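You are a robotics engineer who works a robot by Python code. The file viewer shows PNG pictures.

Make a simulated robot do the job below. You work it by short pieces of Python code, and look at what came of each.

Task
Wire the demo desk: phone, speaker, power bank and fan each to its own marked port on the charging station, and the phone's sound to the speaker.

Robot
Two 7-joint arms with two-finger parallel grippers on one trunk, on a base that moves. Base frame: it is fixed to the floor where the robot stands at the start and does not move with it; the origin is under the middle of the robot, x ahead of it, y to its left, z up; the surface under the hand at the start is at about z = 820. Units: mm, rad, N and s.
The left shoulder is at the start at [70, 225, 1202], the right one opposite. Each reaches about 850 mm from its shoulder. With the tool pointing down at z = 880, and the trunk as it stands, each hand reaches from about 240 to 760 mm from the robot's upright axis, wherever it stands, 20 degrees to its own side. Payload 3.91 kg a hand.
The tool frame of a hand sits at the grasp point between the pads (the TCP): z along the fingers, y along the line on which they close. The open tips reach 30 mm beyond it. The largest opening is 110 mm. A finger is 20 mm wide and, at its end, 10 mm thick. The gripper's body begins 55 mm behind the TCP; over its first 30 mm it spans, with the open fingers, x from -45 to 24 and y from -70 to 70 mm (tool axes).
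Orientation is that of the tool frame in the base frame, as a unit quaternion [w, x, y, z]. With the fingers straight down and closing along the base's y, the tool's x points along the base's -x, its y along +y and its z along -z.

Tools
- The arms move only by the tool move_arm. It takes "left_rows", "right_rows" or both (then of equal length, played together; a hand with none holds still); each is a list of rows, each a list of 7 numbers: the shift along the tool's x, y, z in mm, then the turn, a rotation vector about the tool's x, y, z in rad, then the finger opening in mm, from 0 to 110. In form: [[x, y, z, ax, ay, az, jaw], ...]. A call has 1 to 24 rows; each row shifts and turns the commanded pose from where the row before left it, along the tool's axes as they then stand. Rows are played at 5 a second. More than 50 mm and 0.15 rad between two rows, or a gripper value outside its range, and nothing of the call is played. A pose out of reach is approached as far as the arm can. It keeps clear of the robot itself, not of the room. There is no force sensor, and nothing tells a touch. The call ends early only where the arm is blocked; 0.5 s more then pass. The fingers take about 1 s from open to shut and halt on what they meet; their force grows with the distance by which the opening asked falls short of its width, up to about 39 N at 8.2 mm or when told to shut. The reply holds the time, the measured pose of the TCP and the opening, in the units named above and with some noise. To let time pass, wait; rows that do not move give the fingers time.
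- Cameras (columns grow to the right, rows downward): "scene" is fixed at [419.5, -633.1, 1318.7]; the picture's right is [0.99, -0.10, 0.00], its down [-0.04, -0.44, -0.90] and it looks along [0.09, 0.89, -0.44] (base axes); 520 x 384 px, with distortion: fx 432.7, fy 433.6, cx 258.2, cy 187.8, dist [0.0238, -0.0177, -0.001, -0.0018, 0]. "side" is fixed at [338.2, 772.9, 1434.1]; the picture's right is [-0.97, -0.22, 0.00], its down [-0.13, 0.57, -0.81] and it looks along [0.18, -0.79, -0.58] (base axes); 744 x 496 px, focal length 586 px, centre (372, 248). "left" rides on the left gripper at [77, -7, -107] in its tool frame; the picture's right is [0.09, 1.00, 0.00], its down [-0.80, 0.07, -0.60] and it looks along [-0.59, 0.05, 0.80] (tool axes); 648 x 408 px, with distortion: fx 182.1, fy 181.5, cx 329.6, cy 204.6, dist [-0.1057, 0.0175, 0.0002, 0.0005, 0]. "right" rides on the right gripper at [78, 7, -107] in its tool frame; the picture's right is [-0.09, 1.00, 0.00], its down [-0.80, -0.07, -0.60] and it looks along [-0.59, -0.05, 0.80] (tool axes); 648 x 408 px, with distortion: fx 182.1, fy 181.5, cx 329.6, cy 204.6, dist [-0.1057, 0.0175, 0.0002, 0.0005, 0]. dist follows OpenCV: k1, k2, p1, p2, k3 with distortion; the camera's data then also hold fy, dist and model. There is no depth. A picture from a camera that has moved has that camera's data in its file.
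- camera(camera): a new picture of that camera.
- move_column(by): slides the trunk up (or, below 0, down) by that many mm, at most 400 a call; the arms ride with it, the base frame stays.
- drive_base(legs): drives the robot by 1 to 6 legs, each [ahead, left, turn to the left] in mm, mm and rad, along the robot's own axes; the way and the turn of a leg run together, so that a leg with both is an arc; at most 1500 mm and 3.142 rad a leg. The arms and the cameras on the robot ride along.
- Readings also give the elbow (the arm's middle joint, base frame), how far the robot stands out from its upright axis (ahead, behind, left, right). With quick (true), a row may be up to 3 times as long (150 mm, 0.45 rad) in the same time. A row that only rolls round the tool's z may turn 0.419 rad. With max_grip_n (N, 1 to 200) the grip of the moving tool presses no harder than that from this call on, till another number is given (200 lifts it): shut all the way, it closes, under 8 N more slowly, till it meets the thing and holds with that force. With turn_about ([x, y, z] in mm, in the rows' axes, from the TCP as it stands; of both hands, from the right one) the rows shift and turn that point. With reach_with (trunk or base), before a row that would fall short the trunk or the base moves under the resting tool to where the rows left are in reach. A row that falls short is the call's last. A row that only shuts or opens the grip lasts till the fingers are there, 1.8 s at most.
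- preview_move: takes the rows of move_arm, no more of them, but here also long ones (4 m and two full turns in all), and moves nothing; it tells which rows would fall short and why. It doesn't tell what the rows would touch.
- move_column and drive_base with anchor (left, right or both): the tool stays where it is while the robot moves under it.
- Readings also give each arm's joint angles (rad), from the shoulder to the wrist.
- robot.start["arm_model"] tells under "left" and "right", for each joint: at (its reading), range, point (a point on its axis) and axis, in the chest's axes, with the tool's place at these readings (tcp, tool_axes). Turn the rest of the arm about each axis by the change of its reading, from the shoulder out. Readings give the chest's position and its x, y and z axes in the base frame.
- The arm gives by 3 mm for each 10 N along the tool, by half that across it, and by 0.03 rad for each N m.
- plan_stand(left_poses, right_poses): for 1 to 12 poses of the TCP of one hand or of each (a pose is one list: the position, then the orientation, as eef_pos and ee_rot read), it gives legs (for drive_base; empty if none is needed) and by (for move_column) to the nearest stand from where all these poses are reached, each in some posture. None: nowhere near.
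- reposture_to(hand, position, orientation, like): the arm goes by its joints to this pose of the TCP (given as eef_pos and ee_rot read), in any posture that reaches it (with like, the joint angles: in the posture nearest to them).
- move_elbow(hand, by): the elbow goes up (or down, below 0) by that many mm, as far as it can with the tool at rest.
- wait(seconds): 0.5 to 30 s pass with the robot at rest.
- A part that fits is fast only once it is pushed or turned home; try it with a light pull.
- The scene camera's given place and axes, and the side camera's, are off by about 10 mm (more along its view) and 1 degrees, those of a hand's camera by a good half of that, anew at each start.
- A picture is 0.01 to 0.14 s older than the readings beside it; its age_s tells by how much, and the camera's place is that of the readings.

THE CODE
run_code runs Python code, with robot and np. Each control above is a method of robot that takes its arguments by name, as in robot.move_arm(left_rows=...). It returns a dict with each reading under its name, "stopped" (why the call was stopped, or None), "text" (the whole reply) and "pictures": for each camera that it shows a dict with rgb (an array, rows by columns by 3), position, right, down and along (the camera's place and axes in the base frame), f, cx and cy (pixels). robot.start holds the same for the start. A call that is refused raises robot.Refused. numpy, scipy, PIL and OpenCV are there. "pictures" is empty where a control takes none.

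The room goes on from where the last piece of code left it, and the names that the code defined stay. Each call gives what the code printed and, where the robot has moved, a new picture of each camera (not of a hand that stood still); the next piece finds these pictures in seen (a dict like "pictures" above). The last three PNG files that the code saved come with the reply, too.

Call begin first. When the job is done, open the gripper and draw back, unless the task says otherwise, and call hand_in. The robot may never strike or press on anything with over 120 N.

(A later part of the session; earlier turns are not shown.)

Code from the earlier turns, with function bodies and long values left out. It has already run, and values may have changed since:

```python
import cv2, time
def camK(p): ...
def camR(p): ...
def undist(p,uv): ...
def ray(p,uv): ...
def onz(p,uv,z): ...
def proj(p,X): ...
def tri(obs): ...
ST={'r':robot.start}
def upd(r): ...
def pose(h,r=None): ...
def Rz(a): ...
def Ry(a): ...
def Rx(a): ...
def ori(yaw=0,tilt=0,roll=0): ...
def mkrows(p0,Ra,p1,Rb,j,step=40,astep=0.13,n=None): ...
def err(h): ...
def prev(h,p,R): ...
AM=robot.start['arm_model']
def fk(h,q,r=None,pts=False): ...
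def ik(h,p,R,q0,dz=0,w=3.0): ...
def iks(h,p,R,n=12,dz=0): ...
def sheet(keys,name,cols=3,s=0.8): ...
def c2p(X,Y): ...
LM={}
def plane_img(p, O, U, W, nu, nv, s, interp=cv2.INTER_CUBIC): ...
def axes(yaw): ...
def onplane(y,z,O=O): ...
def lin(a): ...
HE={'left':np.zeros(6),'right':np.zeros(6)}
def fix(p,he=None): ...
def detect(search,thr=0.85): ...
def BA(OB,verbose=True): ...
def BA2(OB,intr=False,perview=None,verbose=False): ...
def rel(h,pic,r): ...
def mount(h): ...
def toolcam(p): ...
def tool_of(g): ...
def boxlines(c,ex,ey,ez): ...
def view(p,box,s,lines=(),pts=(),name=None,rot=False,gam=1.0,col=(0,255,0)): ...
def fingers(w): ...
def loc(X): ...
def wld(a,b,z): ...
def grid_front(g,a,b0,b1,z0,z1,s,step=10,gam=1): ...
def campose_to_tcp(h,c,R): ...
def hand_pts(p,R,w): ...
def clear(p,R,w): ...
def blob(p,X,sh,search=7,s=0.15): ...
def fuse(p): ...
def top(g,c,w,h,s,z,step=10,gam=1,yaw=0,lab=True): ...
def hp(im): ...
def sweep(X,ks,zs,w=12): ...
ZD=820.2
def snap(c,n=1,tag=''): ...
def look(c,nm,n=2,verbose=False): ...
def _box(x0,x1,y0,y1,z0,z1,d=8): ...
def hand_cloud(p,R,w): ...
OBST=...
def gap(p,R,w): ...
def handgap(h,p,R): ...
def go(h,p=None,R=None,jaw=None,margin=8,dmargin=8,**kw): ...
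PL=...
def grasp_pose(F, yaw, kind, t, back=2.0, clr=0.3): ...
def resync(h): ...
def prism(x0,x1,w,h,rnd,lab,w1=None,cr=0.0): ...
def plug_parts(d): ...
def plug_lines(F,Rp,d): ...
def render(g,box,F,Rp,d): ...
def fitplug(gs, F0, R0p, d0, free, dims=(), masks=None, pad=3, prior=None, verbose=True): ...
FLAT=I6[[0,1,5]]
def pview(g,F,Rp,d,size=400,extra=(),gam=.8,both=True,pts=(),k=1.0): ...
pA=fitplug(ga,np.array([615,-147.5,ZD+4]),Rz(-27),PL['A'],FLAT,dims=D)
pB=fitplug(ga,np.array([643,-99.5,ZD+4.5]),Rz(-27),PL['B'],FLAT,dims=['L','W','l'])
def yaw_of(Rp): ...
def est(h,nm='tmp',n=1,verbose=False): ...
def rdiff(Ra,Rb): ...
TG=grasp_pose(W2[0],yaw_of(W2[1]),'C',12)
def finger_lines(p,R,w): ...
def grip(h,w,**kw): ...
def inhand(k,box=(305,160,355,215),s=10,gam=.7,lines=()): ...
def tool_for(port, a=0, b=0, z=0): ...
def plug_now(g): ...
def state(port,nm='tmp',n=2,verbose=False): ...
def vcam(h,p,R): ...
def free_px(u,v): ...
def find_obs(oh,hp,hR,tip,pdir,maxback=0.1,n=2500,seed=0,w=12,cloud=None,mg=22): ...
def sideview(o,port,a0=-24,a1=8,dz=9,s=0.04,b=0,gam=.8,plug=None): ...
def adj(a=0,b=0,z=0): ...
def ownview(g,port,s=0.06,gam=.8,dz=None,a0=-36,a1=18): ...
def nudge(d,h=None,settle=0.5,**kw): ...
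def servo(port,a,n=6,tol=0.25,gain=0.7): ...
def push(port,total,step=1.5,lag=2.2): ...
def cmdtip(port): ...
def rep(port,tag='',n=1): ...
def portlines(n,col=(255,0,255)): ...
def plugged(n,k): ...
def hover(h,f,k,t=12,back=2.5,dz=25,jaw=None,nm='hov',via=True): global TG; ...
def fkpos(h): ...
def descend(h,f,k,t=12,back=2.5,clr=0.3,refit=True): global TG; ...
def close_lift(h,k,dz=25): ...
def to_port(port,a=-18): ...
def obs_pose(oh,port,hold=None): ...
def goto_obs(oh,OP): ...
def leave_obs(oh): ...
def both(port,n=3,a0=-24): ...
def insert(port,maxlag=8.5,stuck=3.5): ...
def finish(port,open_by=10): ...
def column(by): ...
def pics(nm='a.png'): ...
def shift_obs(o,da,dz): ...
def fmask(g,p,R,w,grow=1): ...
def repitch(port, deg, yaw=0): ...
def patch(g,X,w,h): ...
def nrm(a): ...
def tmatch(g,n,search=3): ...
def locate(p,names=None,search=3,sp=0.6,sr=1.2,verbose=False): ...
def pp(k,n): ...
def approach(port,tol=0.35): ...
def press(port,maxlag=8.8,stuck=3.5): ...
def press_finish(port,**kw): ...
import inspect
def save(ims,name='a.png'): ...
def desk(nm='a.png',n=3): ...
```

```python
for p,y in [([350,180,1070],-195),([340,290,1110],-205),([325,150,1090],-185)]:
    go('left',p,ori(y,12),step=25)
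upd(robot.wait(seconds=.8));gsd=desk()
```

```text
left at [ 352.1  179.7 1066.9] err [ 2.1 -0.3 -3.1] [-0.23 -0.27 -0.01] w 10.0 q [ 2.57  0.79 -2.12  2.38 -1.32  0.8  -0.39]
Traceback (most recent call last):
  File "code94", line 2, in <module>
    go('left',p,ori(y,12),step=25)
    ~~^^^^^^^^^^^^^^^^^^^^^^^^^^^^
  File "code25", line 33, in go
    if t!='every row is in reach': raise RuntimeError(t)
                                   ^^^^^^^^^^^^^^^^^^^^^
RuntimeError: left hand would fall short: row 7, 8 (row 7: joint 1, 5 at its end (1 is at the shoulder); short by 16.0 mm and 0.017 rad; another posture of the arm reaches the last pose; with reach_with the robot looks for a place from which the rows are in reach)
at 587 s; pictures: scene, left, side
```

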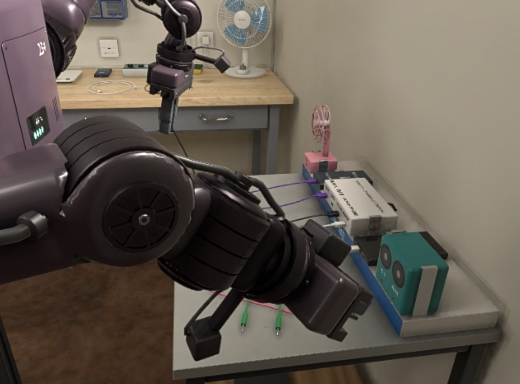

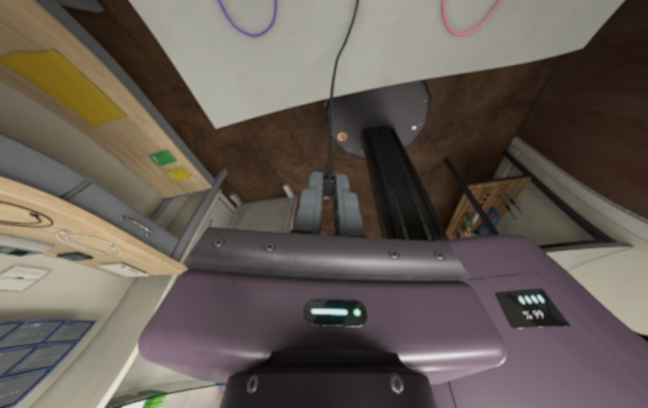

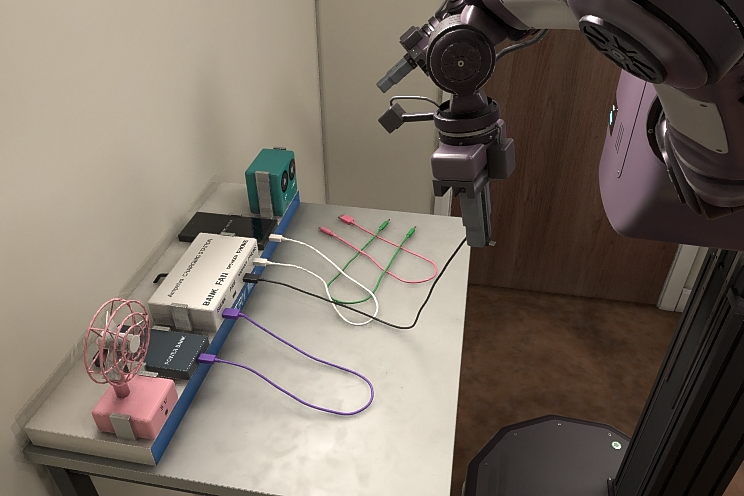

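```python
for p,y in [([345,200,990],-205),([365,265,915],-240),([390,295,875],-262)]:
    go('left',p,ori(y,12),step=20)
upd(robot.wait(seconds=.8));gsd=desk()
```

```text
left at [348.8 200.7 986.4] err [ 3.8  0.7 -3.6] [ 0.14 -0.04 -0.1 ] w 10.0 q [ 2.41  0.79 -2.26  2.43 -1.24  0.51 -0.54]
left at [369.  265.2 913.7] err [ 4.   0.2 -1.3] [-0.1  -0.15  0.16] w 10.0 q [ 2.26  0.87 -2.46  2.37 -1.25  0.13 -1.32]
left at [392.8 295.8 874.5] err [ 2.8  0.8 -0.5] [-0.34 -0.43 -0.22] w 10.0 q [ 2.07  0.99 -2.42  2.26 -1.27 -0.12 -1.85]
at 593 s; pictures: scene, left, side, a.png
```

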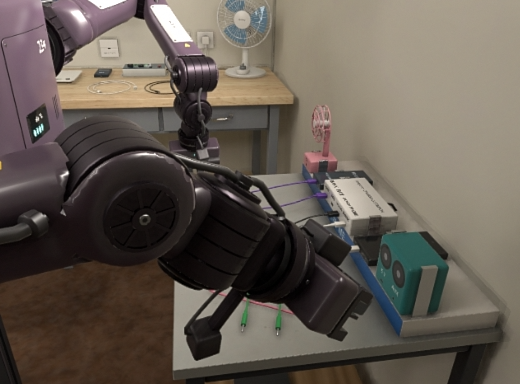

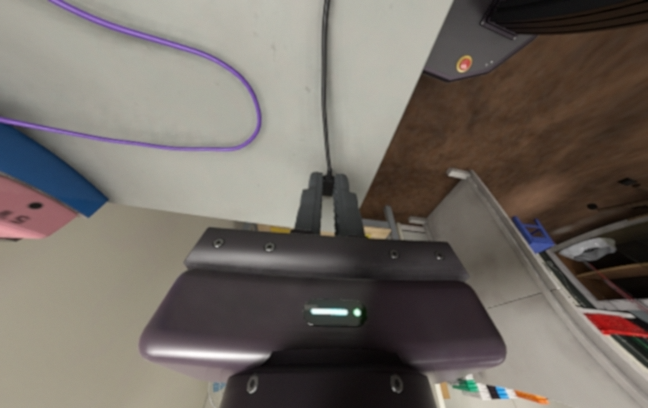

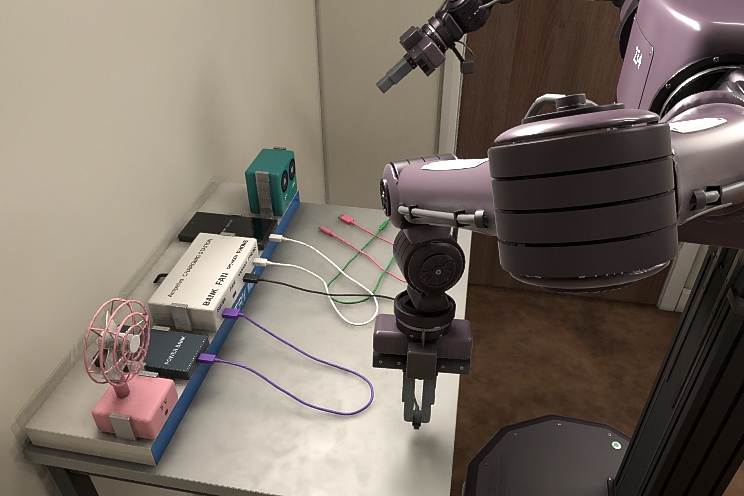

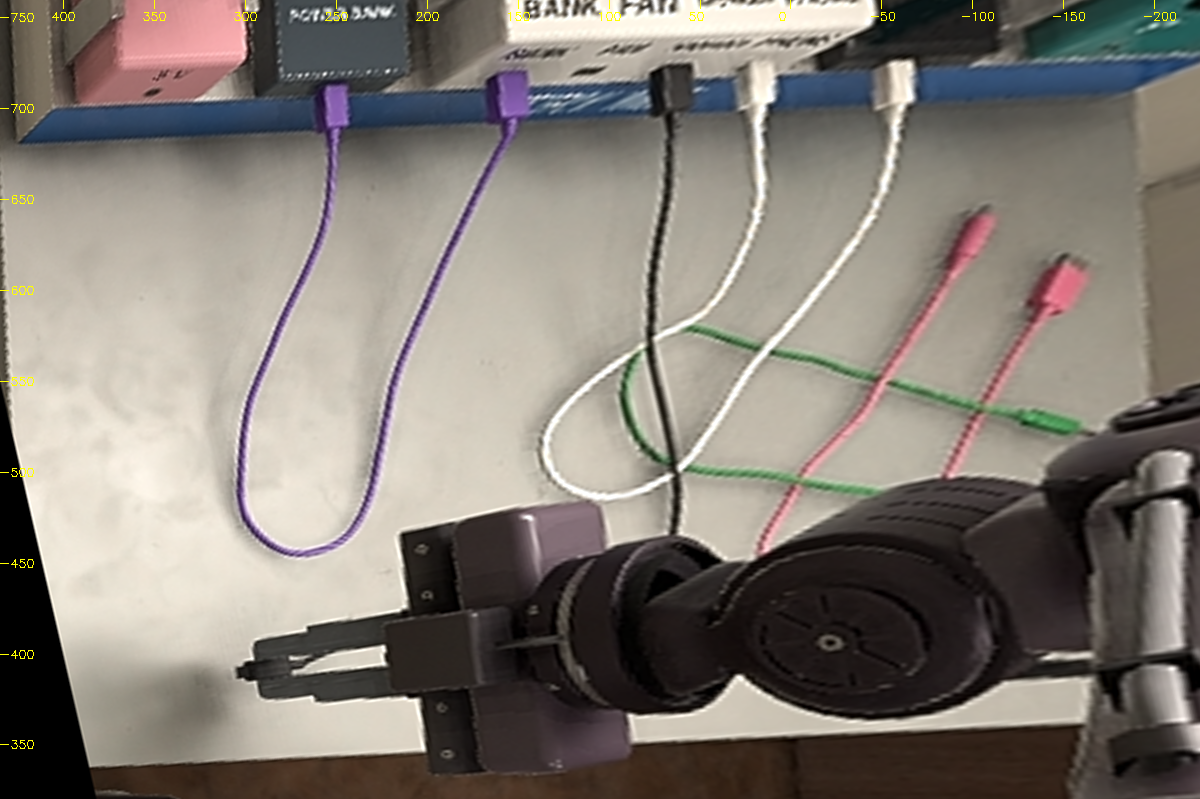

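```python
go('left',[395,315,860],ori(-262,12),step=8,dmargin=2)
go('left',[395,315,853],step=3,dmargin=-3);upd(robot.wait(seconds=.5));print(pose('left')[0],TG[0])
grip('left',24)
go('left',[395,315,880],step=8,dmargin=-3);upd(robot.wait(seconds=.5))
g=look('left','pk',2);save([inhand('pk',box=(295,130,365,215),s=8)],'b.png')
go('left',[410,300,990],ori(-200,12));gsd=desk()
```

```text
left at [398.5 317.6 858.6] err [ 3.5  2.6 -1.4] [-0.17 -0.43 -0.13] w 10.0 q [ 2.02  1.06 -2.42  2.21 -1.27 -0.17 -1.95]
left at [396.8 315.5 851.4] err [ 1.8  0.5 -1.6] [-0.09 -0.35 -0.12] w 10.0 q [ 2.    1.05 -2.42  2.2  -1.25 -0.18 -1.95]
[396.8 315.5 851.4] [446.63 151.8  851.92]
width 23.6 None
left at [396.7 315.9 877.3] err [ 1.7  0.9 -2.7] [-0.02 -0.41 -0.22] w 23.8 q [ 2.07  1.09 -2.39  2.23 -1.33 -0.13 -1.94]
left at [412.  300.1 987.9] err [ 2.   0.1 -2.1] [ 0.01 -0.47 -0.04] w 23.8 q [ 2.41  1.01 -2.4   2.15 -1.46  0.41 -0.98]
at 601 s; pictures: scene, left, side, b.png, a.png
```

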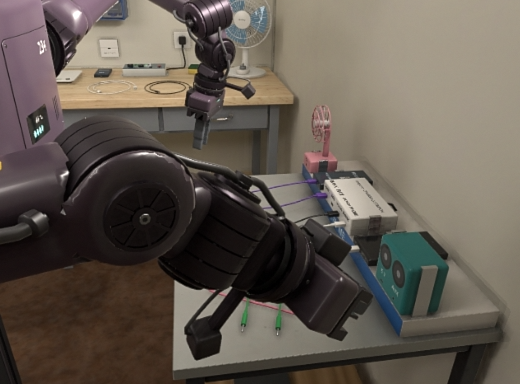

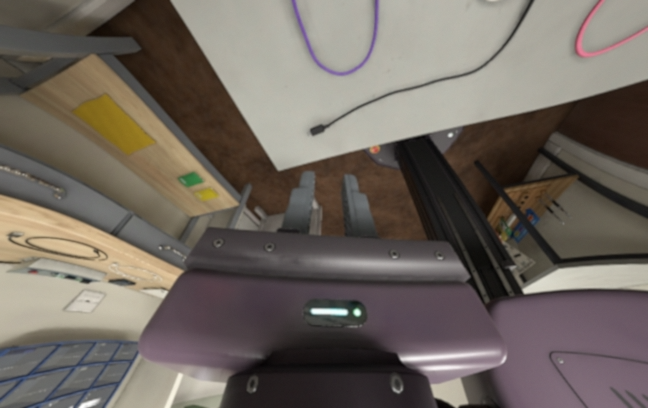

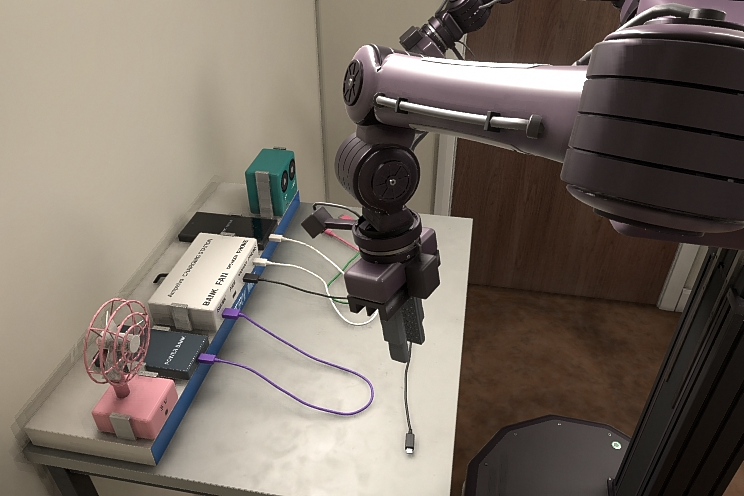

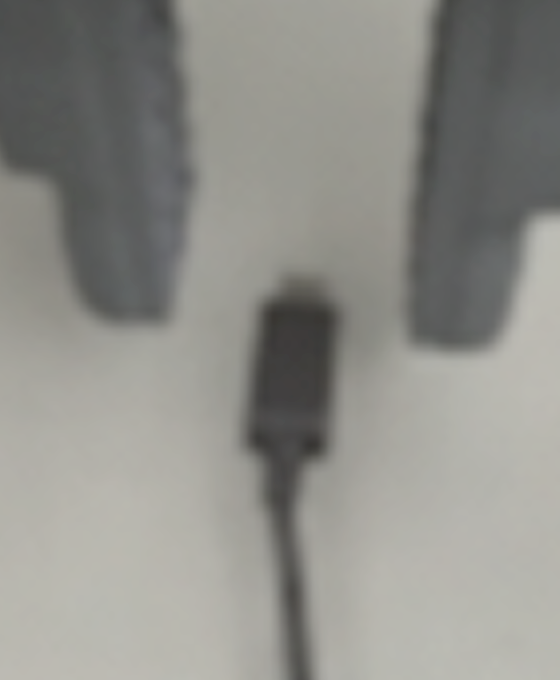

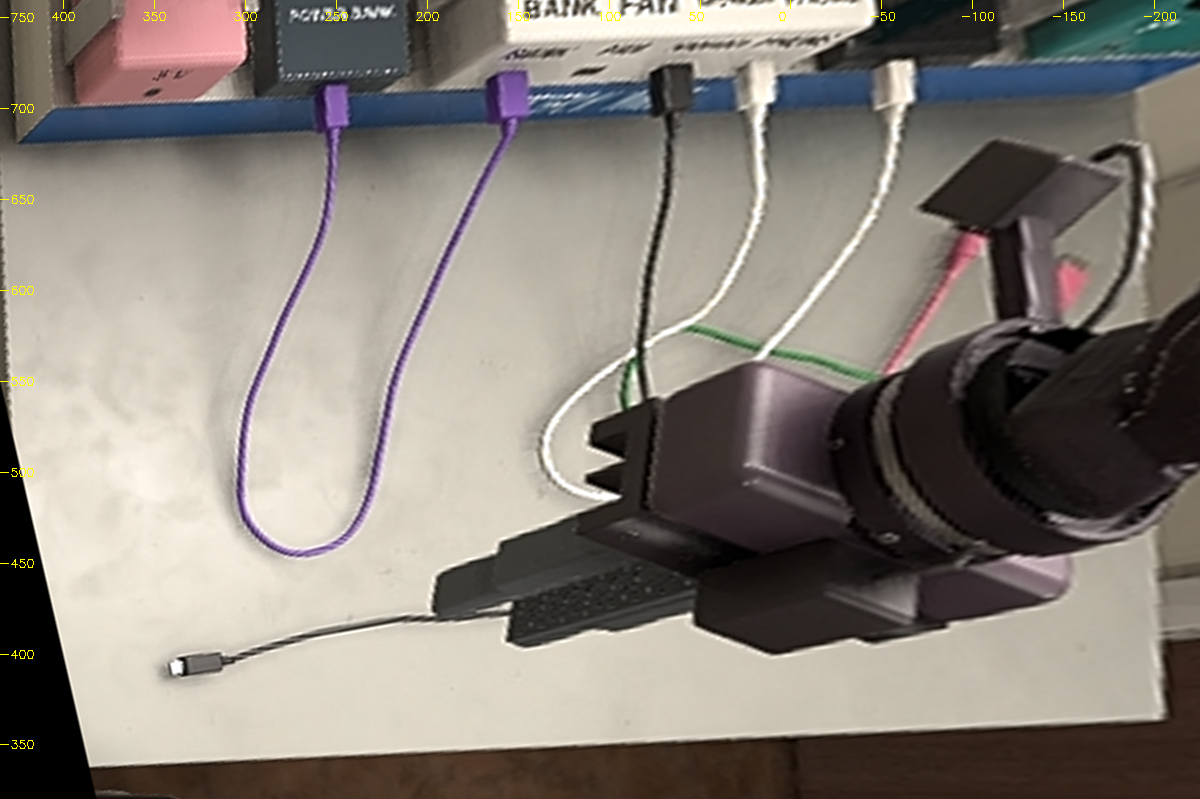

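```python
print(pA, pB)
print(AM['left'] if isinstance(AM,dict) else AM)
tg=grasp_pose(pA[0],yaw_of(pA[1]),'A',12,3)
for dy in (0,40,80):
    for dz in (0,60):
        q,e,m=ik('left',tg[0]+[0,dy,dz],tg[1],[1.3,0.1,-1.8,1.5,-.8,0,2.0]);print(dy,dz,q,round(e,1),round(m,2))
print(ST['r']['robot x, y, heading'],ST['r']['stands out'],ST['r']['chest position'])
```

```text
(array([ 614.96, -147.89,  823.69]), array([[ 0.87,  0.49,  0.  ],
       [-0.49,  0.87,  0.  ],
       [ 0.  ,  0.  ,  1.  ]]), {'L': np.float64(22.905227483456134), 'W': np.float64(14.864642366418321), 'H': np.float64(6.979810135588631), 'l': np.float64(5.379547091336035), 'w': 12, 'h': 4.5}) (array([642.28, -99.58, 824.88]), array([[ 0.88,  0.48,  0.  ],
       [-0.48,  0.88,  0.  ],
       [ 0.  ,  0.  ,  1.  ]]), {'L': np.float64(23.244705004430628), 'W': np.float64(9.365160034445308), 'H': np.float64(9.365160034445308), 'l': np.float64(7.497809307383783), 'w': 5.5, 'h': 5.5, 'rnd': 1})
{'at': [0.29182, 2.34869, 0.25587, 2.2684, -1.42384, 0.93393, 2.32775], 'range': [[-1.15192, 2.96706], [-0.40143, 2.56563], [-2.56563, 2.56563], [0.03491, 2.51327], [-1.46608, 1.46608], [-2.00713, 2.00713], [-3.00197, 3.00197]], 'point': [[66.9, 153.2, 0.6], [66.9, 223.2, 0.7], [48.5, 287.2, 61.2], [23.2, 433.1, 211.5], [259.4, 272.5, 203.5], [301.0, 316.4, 159.2], [301.2, 316.5, 104.2]], 'axis': [[0.0, -1.0, -0.0015], [0.9569, -0.0004, 0.2903], [0.2037, -0.7114, -0.6726], [0.4422, 0.6798, -0.5851], [-0.4049, -0.4307, -0.8065], [-0.7269, 0.6867, -0.0018], [-0.0043, -0.002, 1.0]], 'slides': [False, False, False, False, False, False, False], 'tcp': [301.8, 316.8, -30.8], 'tool_axes': [[-1.0, 0.0, -0.0043], [0.0, 1.0, 0.002], [0.0043, 0.002, -1.0]]}
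0 0 [ 1.44 -0.24 -1.72  0.83 -1.22 -0.13  2.13] 0.1 0.16
0 60 [ 1.66 -0.23 -1.85  0.96 -1.21  0.1   2.29] 0.1 0.17
40 0 [ 1.49 -0.09 -1.78  1.04 -1.18 -0.09  2.2 ] 0.1 0.28
40 60 [ 1.69 -0.09 -1.87  1.14 -1.18  0.09  2.33] 0.1 0.29
80 0 [ 1.52  0.04 -1.81  1.19 -1.16 -0.08  2.22] 0.0 0.31
80 60 [ 1.71  0.04 -1.89  1.29 -1.16  0.08  2.33] 0.0 0.31
[56.7, 2.4, -0.003] [537.0, 265.0, 550.0, 591.0] [58.3, -0.4, 1199.4]
at 601 s; pictures: none, as the robot has not moved
```

```python
go('right',[450,-420,1050],ori(25,50))
go('left',[480,120,990],ori(-120,12),jaw=35)
go('left',[550,-60,960],ori(-40,12))
f=(np.array([614.96,-147.89,ZD+3.75]),pA[1])
p,R,g=hover('left',f,'A',t=12,back=3)
f=fitplug([g],f[0],f[1],PL['A'],FLAT,prior=[3,3,5])
save([pview(g,*f,size=400,gam=.7),top(g,(560,-100),220,220,0.275,ZD+3,step=20)])
```

```text
right at [ 452.9 -418.9 1050.1] err [2.9 1.1 0.1] [ 0.18 -0.04  0.07] w 0.0 q [ 1.89  2.15 -1.65  2.22 -0.98  0.26  1.31]
left at [482.  121.8 988.2] err [ 2.   1.8 -1.8] [-0.19 -0.31  0.03] w 34.8 q [ 2.07  0.7  -2.02  1.97 -1.17  0.45  0.75]
left at [551.7 -61.7 957.8] err [ 1.7 -1.7 -2.2] [ 0.11 -0.26  0.02] w 34.8 q [ 1.81  0.13 -1.8   1.54 -1.22  0.1   2.3 ]
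left at [ 597.6 -138.3  909.5] err [-0.78  0.27 -2.42] [-0.28 -0.04 -0.3 ] w 34.8 q [ 1.69 -0.22 -1.89  1.01 -1.18  0.13  2.33]
left at [ 600.6 -139.2  874.8] err [ 2.22 -0.63 -2.12] [-0.2  -0.18 -0.28] w 34.8 q [ 1.62 -0.24 -1.92  0.96 -1.13  0.1   2.31]
pose err [ 2.11 -0.2  -1.46] [-0.23 -0.22 -0.23] []
fit [ 614.56 -147.24  823.95] ypr [-29.3   0.    0. ] dx [-0.66  0.37  0.04] {} rms 3.6
at 611 s; pictures: scene, right, left, side, a.png
```

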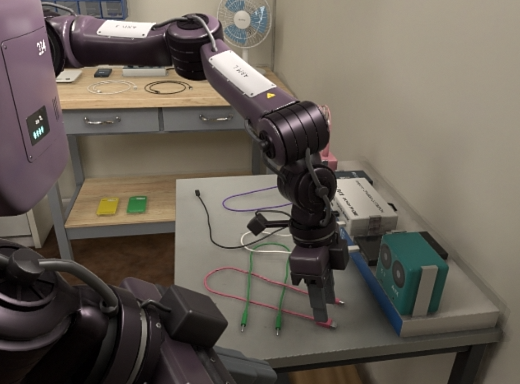

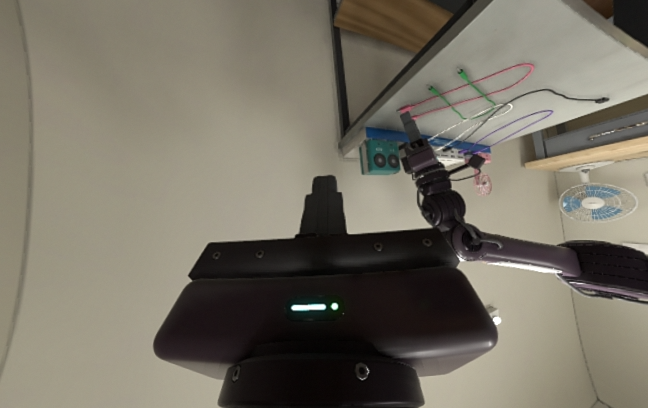

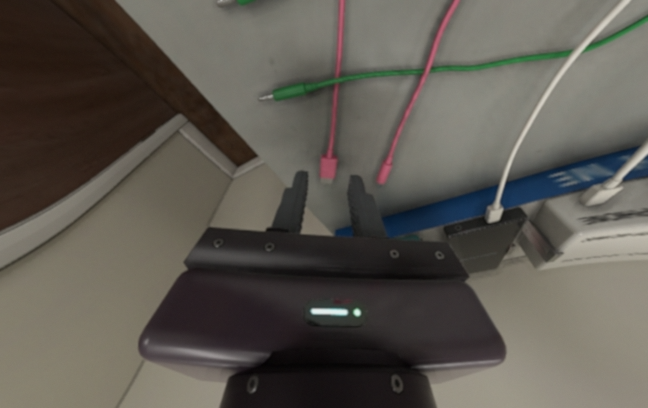

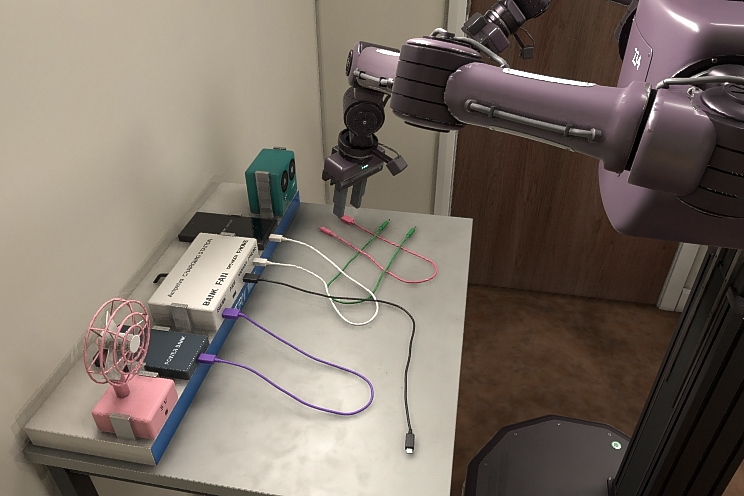

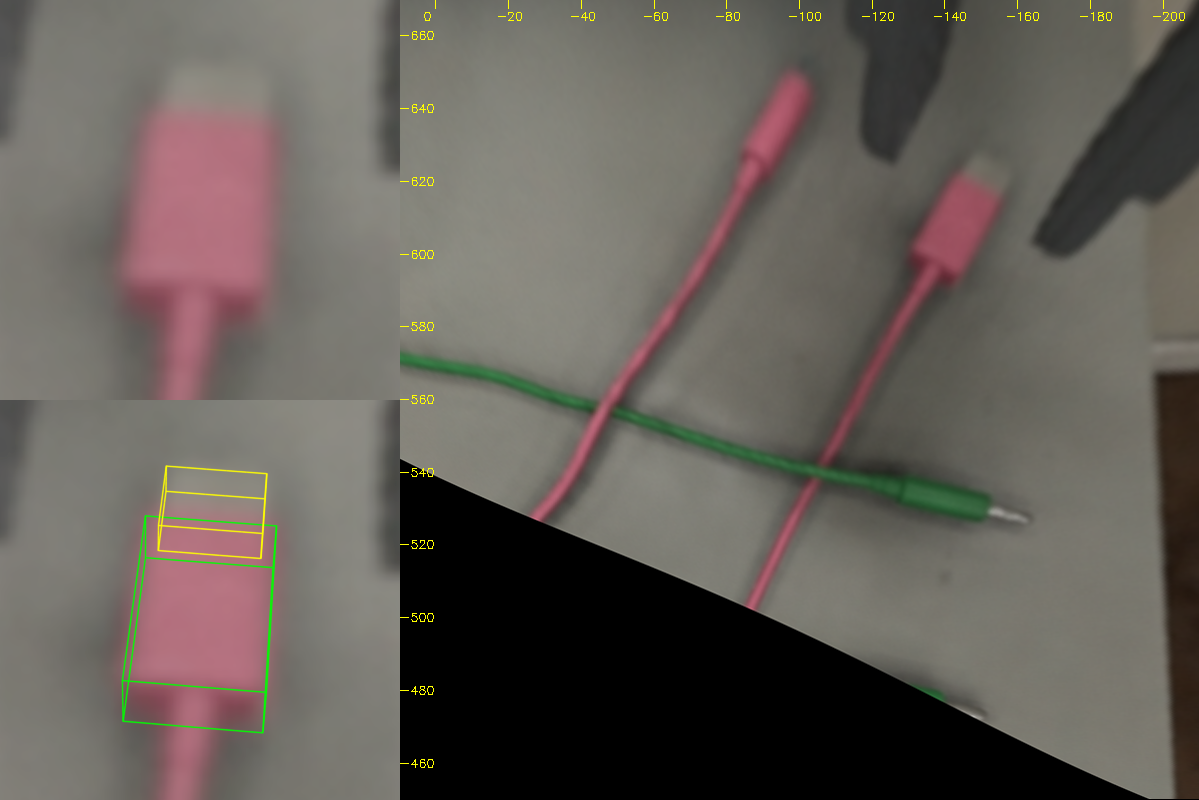

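```python
f=descend('left',f,'A',t=12,back=3)
```

```text
12 tool-target [ 2.22 -0.57 10.63] ang [-0.2  -0.19 -0.29] plug shift [ 0.06 -0.86  0.  ] 0.2 1
4 tool-target [ 0.14 -0.22  3.91] ang [-0.13 -0.2  -0.1 ] plug shift [-0.    0.35  0.  ] -0.9 1
0 tool-target [-0.26  0.25  0.51] ang [-0.15 -0.15 -0.08] plug shift [-0.1   0.01  0.  ] -1.1 1
in hand [-12.86  -0.    31.92] lateral -0.02304687835556088
at 615 s; pictures: scene, left, side, a.png
```

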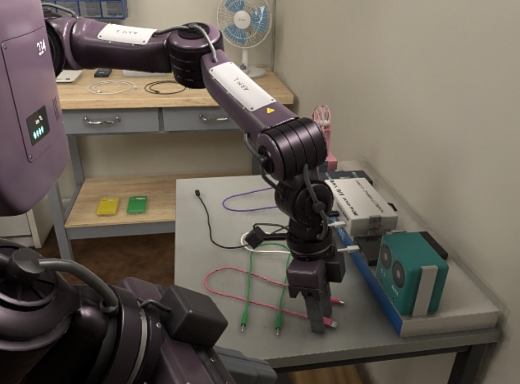

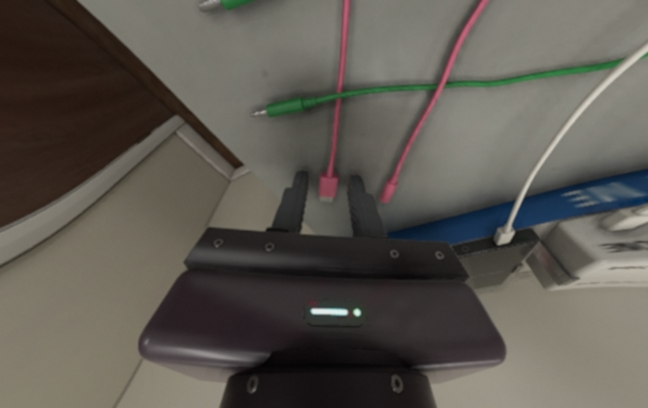

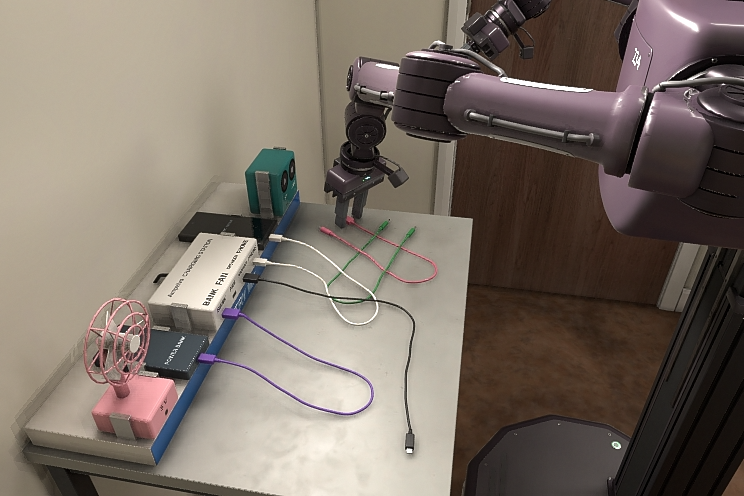

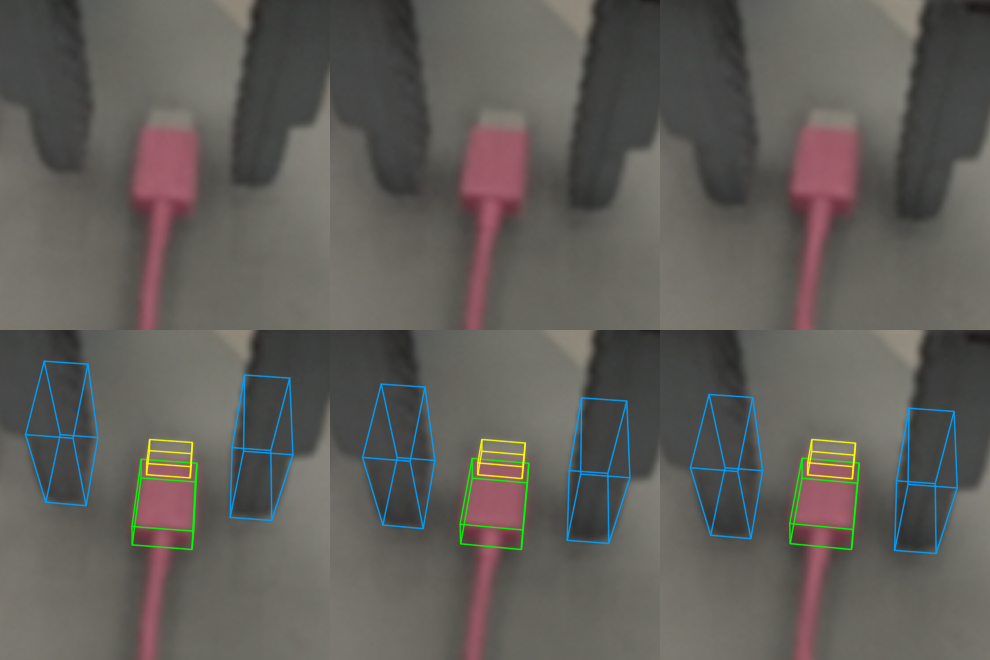

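```python
close_lift('left','A')
go('left',[560,-160,920],ori(-45,12),step=12)
go('left',[510,-165,980],ori(-60,12),step=12)
upd(robot.wait(seconds=.8))
```

```text
width 18.8 None
width 14.5 None
left at [ 597.3 -137.2  877.6] err [ 2.01  0.9  -0.74] [ 0.12 -0.13 -0.04] w 14.5 q [ 1.64 -0.24 -1.93  0.98 -1.13  0.11  2.34]
left at [ 561.8 -159.8  919.6] err [ 1.8  0.2 -0.4] [ 0.15 -0.25 -0.05] w 14.5 q [ 1.73 -0.21 -1.87  1.14 -1.15  0.16  2.19]
left at [ 511.1 -165.5  980.2] err [ 1.1 -0.5  0.2] [ 0.2  -0.18 -0.06] w 14.5 q [ 1.87 -0.15 -1.78  1.36 -1.19  0.24  2.08]
at 624 s; pictures: scene, left, side, b.png
```

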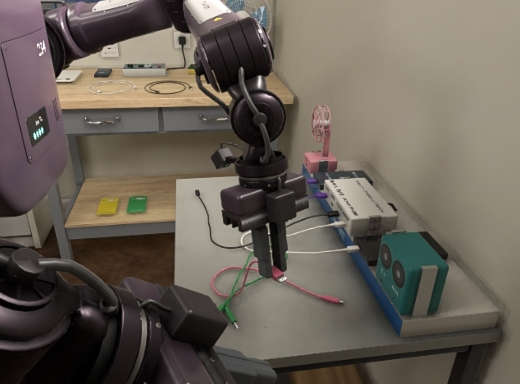

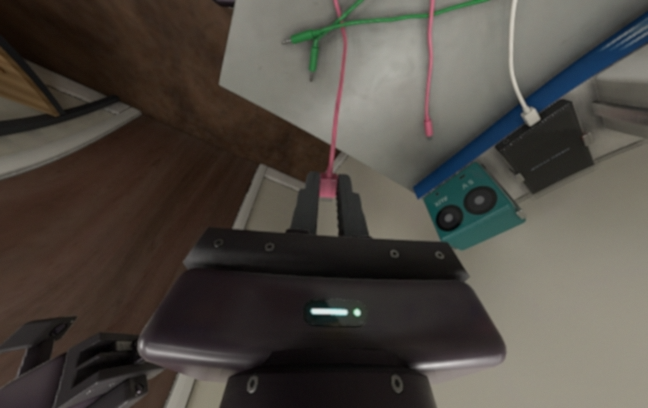

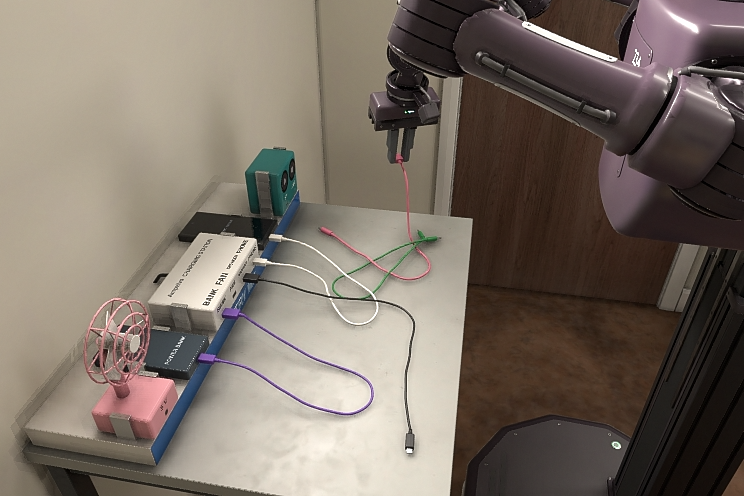

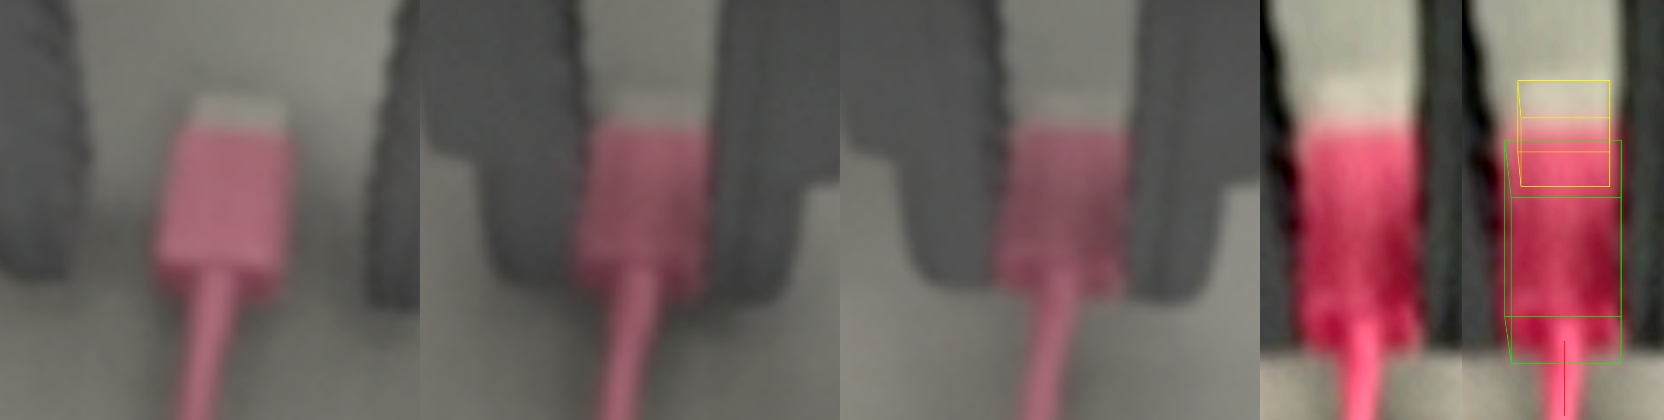

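```python
g=look('left','x1',2);gsd=desk('b.png')
save([top(g,(490,-80),220,220,0.275,ZD+3,step=20),cv2.resize(snap('scene',3,'scn')[0]['rgb'][240:340,195:295] if isinstance(snap('scene',2,'scn'),list) else snap('scene')['rgb'][240:340,195:295],None,fx=8,fy=8,interpolation=cv2.INTER_CUBIC)])
```

```text
at 624 s; pictures: b.png, a.png
```

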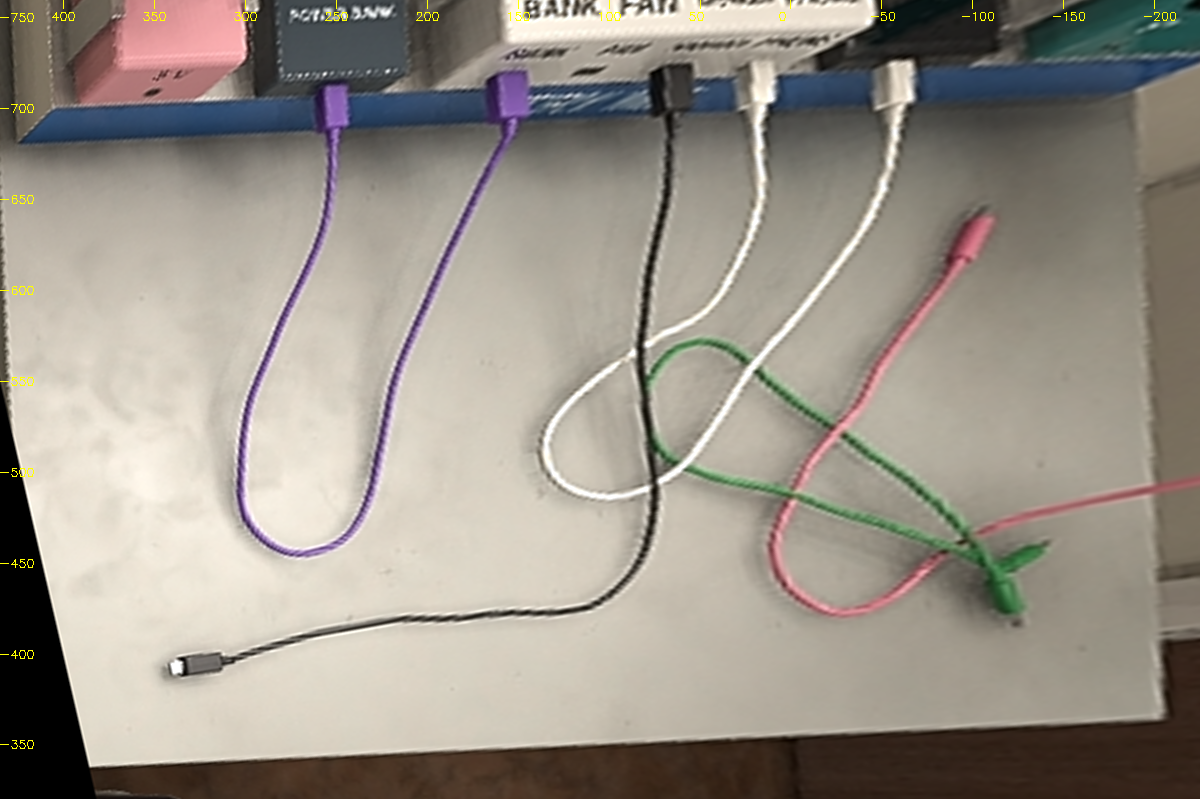

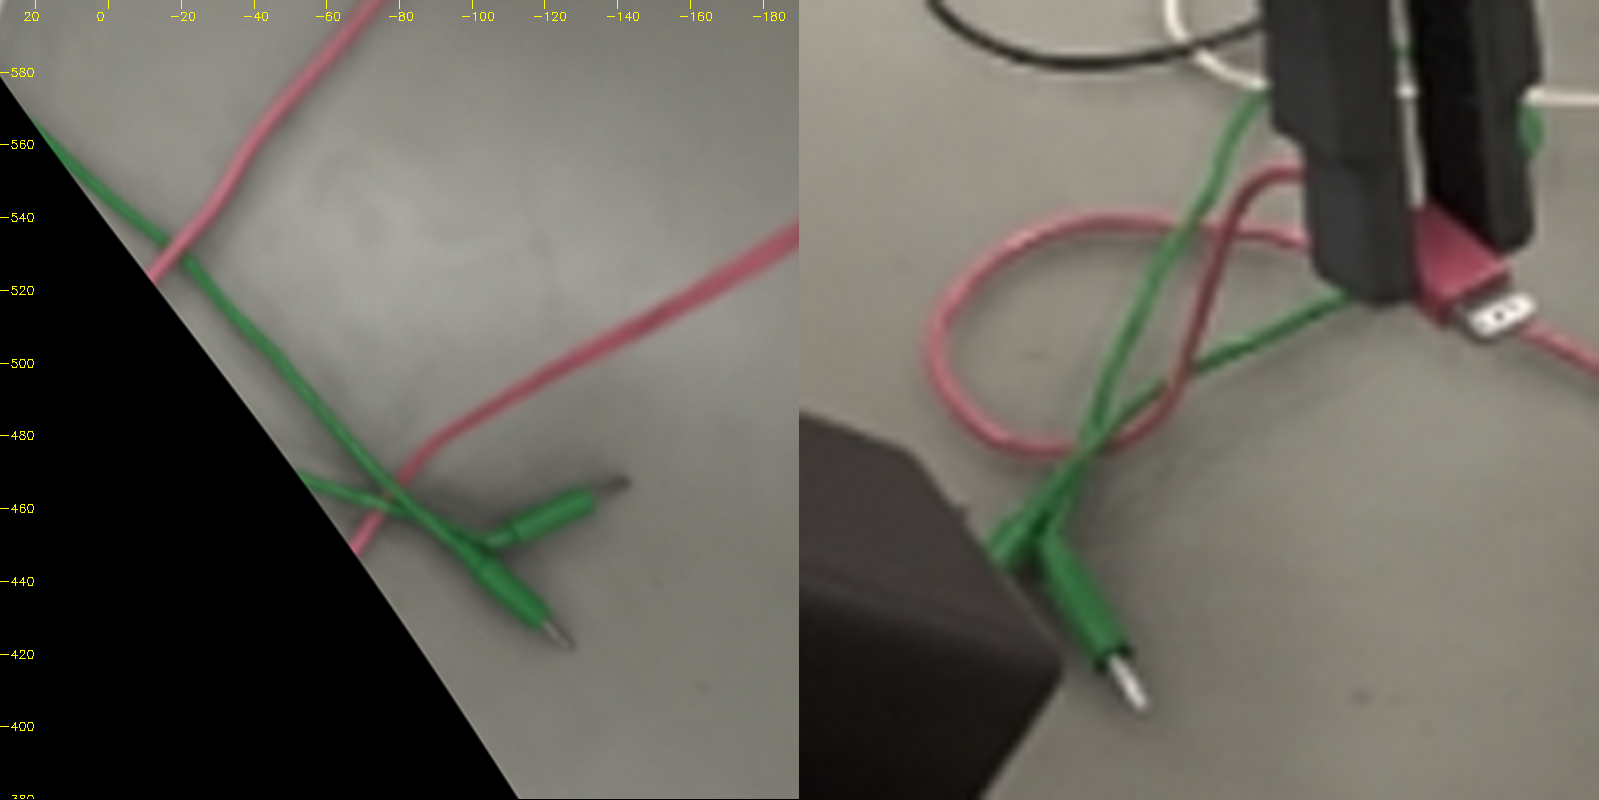

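```python
go('left',[450,-170,1010],ori(-75,15),step=12)
go('left',[400,-150,1050],ori(-85,20),step=12)
upd(robot.wait(seconds=.8));gsd=desk('b.png')
```

```text
left at [ 451.8 -169.9 1009.5] err [ 1.8  0.1 -0.5] [ 0.09 -0.   -0.17] w 14.5 q [ 1.93 -0.07 -1.7   1.6  -1.16  0.24  2.  ]
left at [ 399.8 -149.4 1049.5] err [-0.2  0.6 -0.5] [-0.2  -0.43  0.09] w 14.5 q [ 1.95  0.09 -1.57  1.86 -1.14  0.24  1.98]
at 629 s; pictures: scene, left, side, b.png
```

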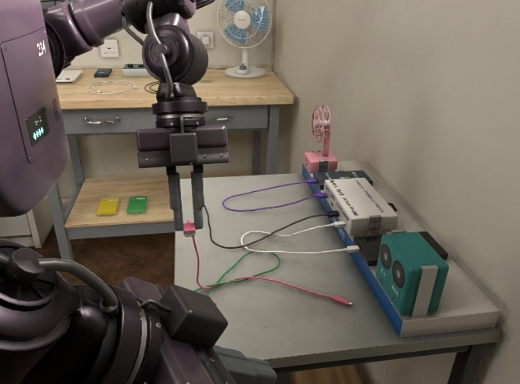

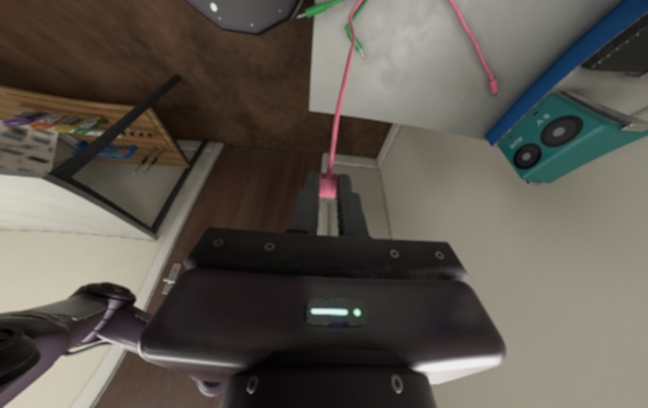

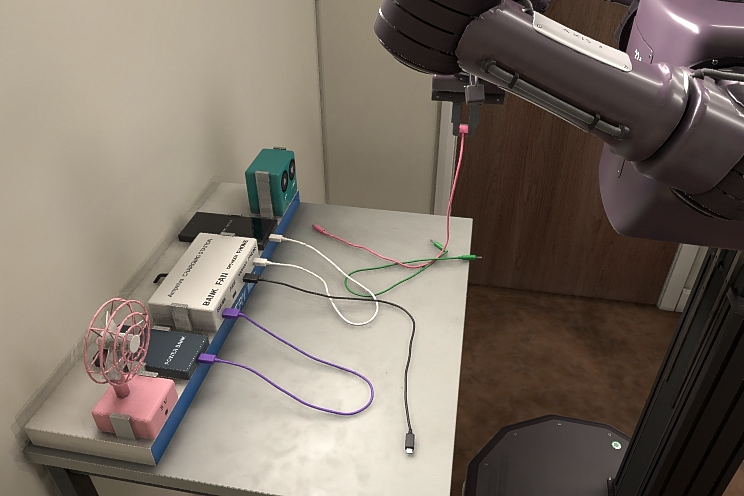

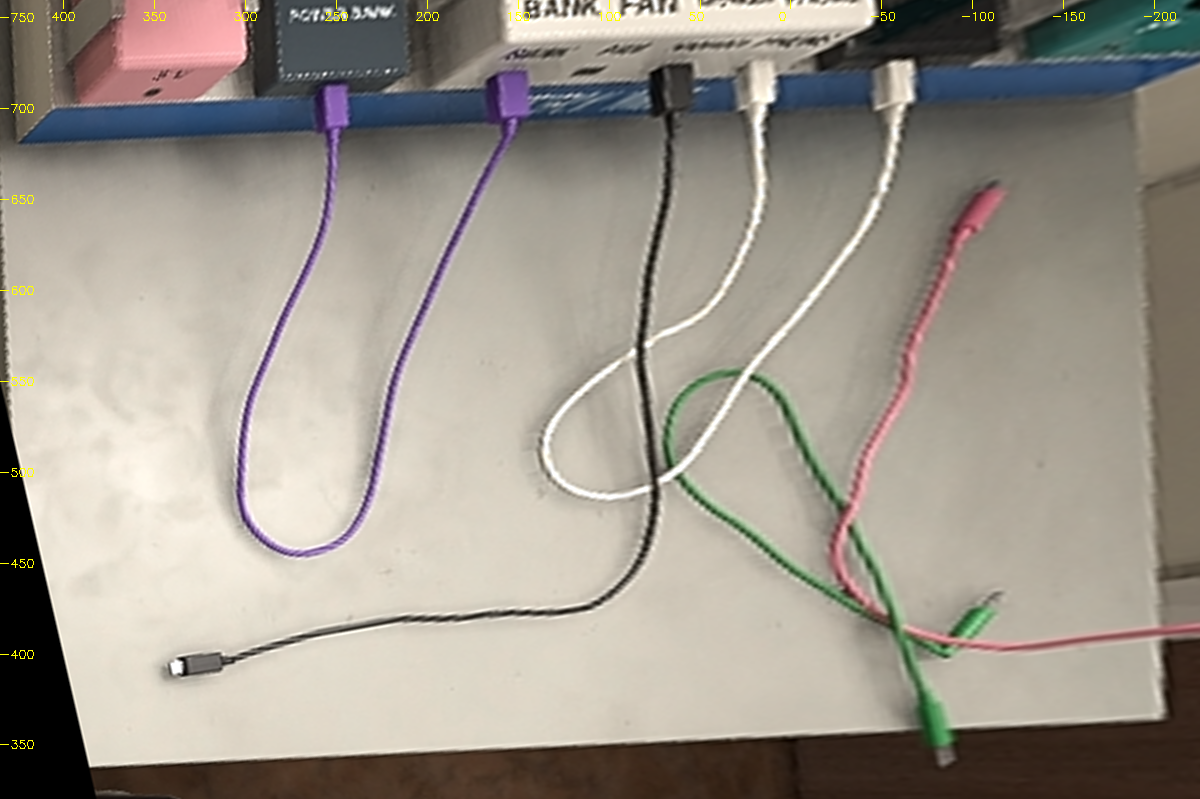

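```python
go('left',[480,-140,1080],ori(-80,20),step=10)
column(50)
upd(robot.wait(seconds=.8));gsd=desk('b.png')
```

```text
left at [ 482.  -138.9 1078.6] err [ 2.   1.1 -1.4] [ 0.11 -0.54 -0.02] w 14.5 q [ 2.    0.1  -1.62  1.63 -1.17  0.35  1.83]
column 48.9 None [array([ 2.7, -0.3, -3.2]), array([ 1.2,  0. , -1.1])] [-743.0, 197.0]
at 634 s; pictures: scene, right, left, side, b.png
```

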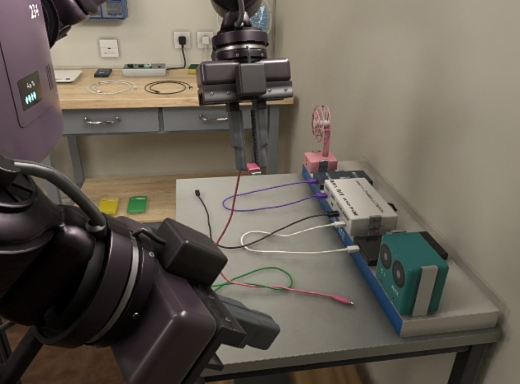

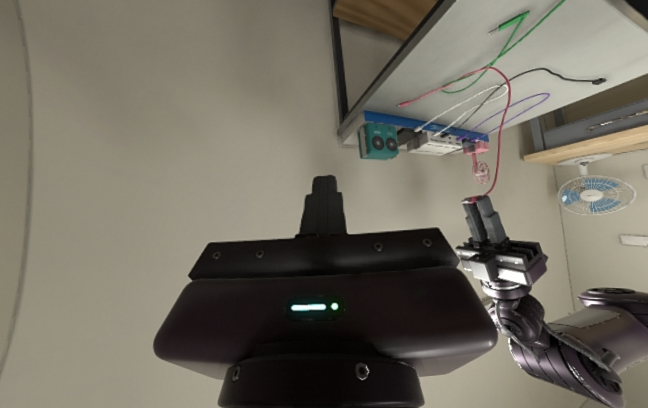

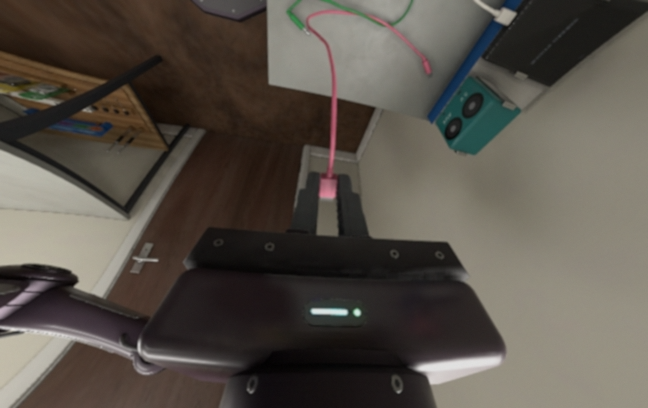

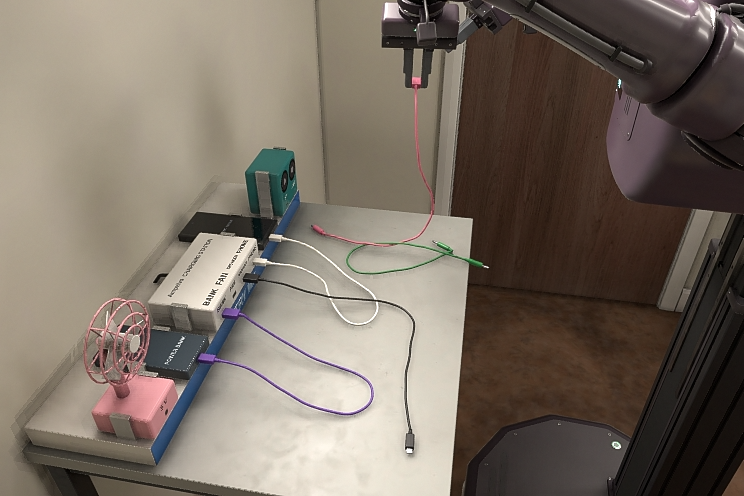

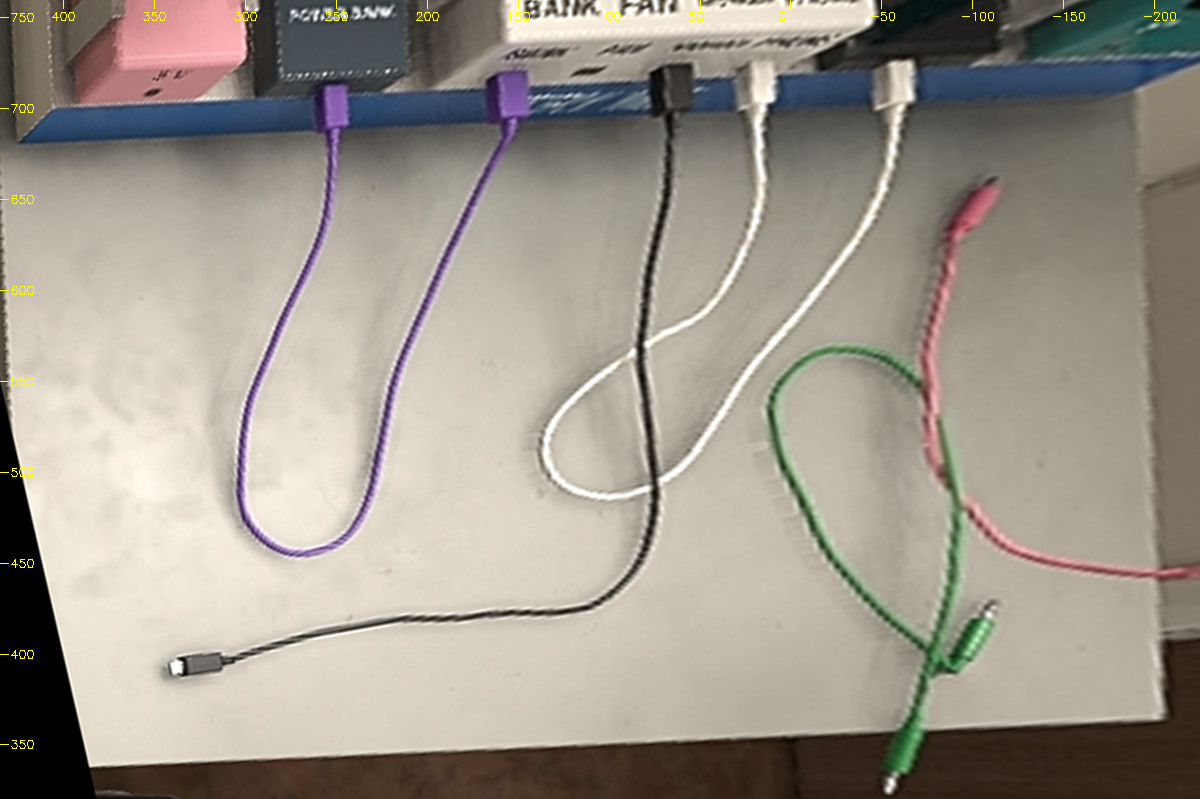

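```python
go('left',[550,-110,1150],ori(-75,20),step=10)
column(50)
upd(robot.wait(seconds=.8));gsd=desk('b.png')
```

```text
left at [ 551.5 -110.8 1147.6] err [ 1.5 -0.8 -2.4] [-0.08 -0.32 -0.34] w 14.5 q [ 2.02  0.12 -1.67  1.43 -1.2   0.42  1.7 ]
column 50.7 None [array([ 2.3, -0.3, -2.5]), array([ 1.1, -0.9, -1. ])] [-793.0, 147.0]
at 638 s; pictures: scene, right, left, side, b.png
```

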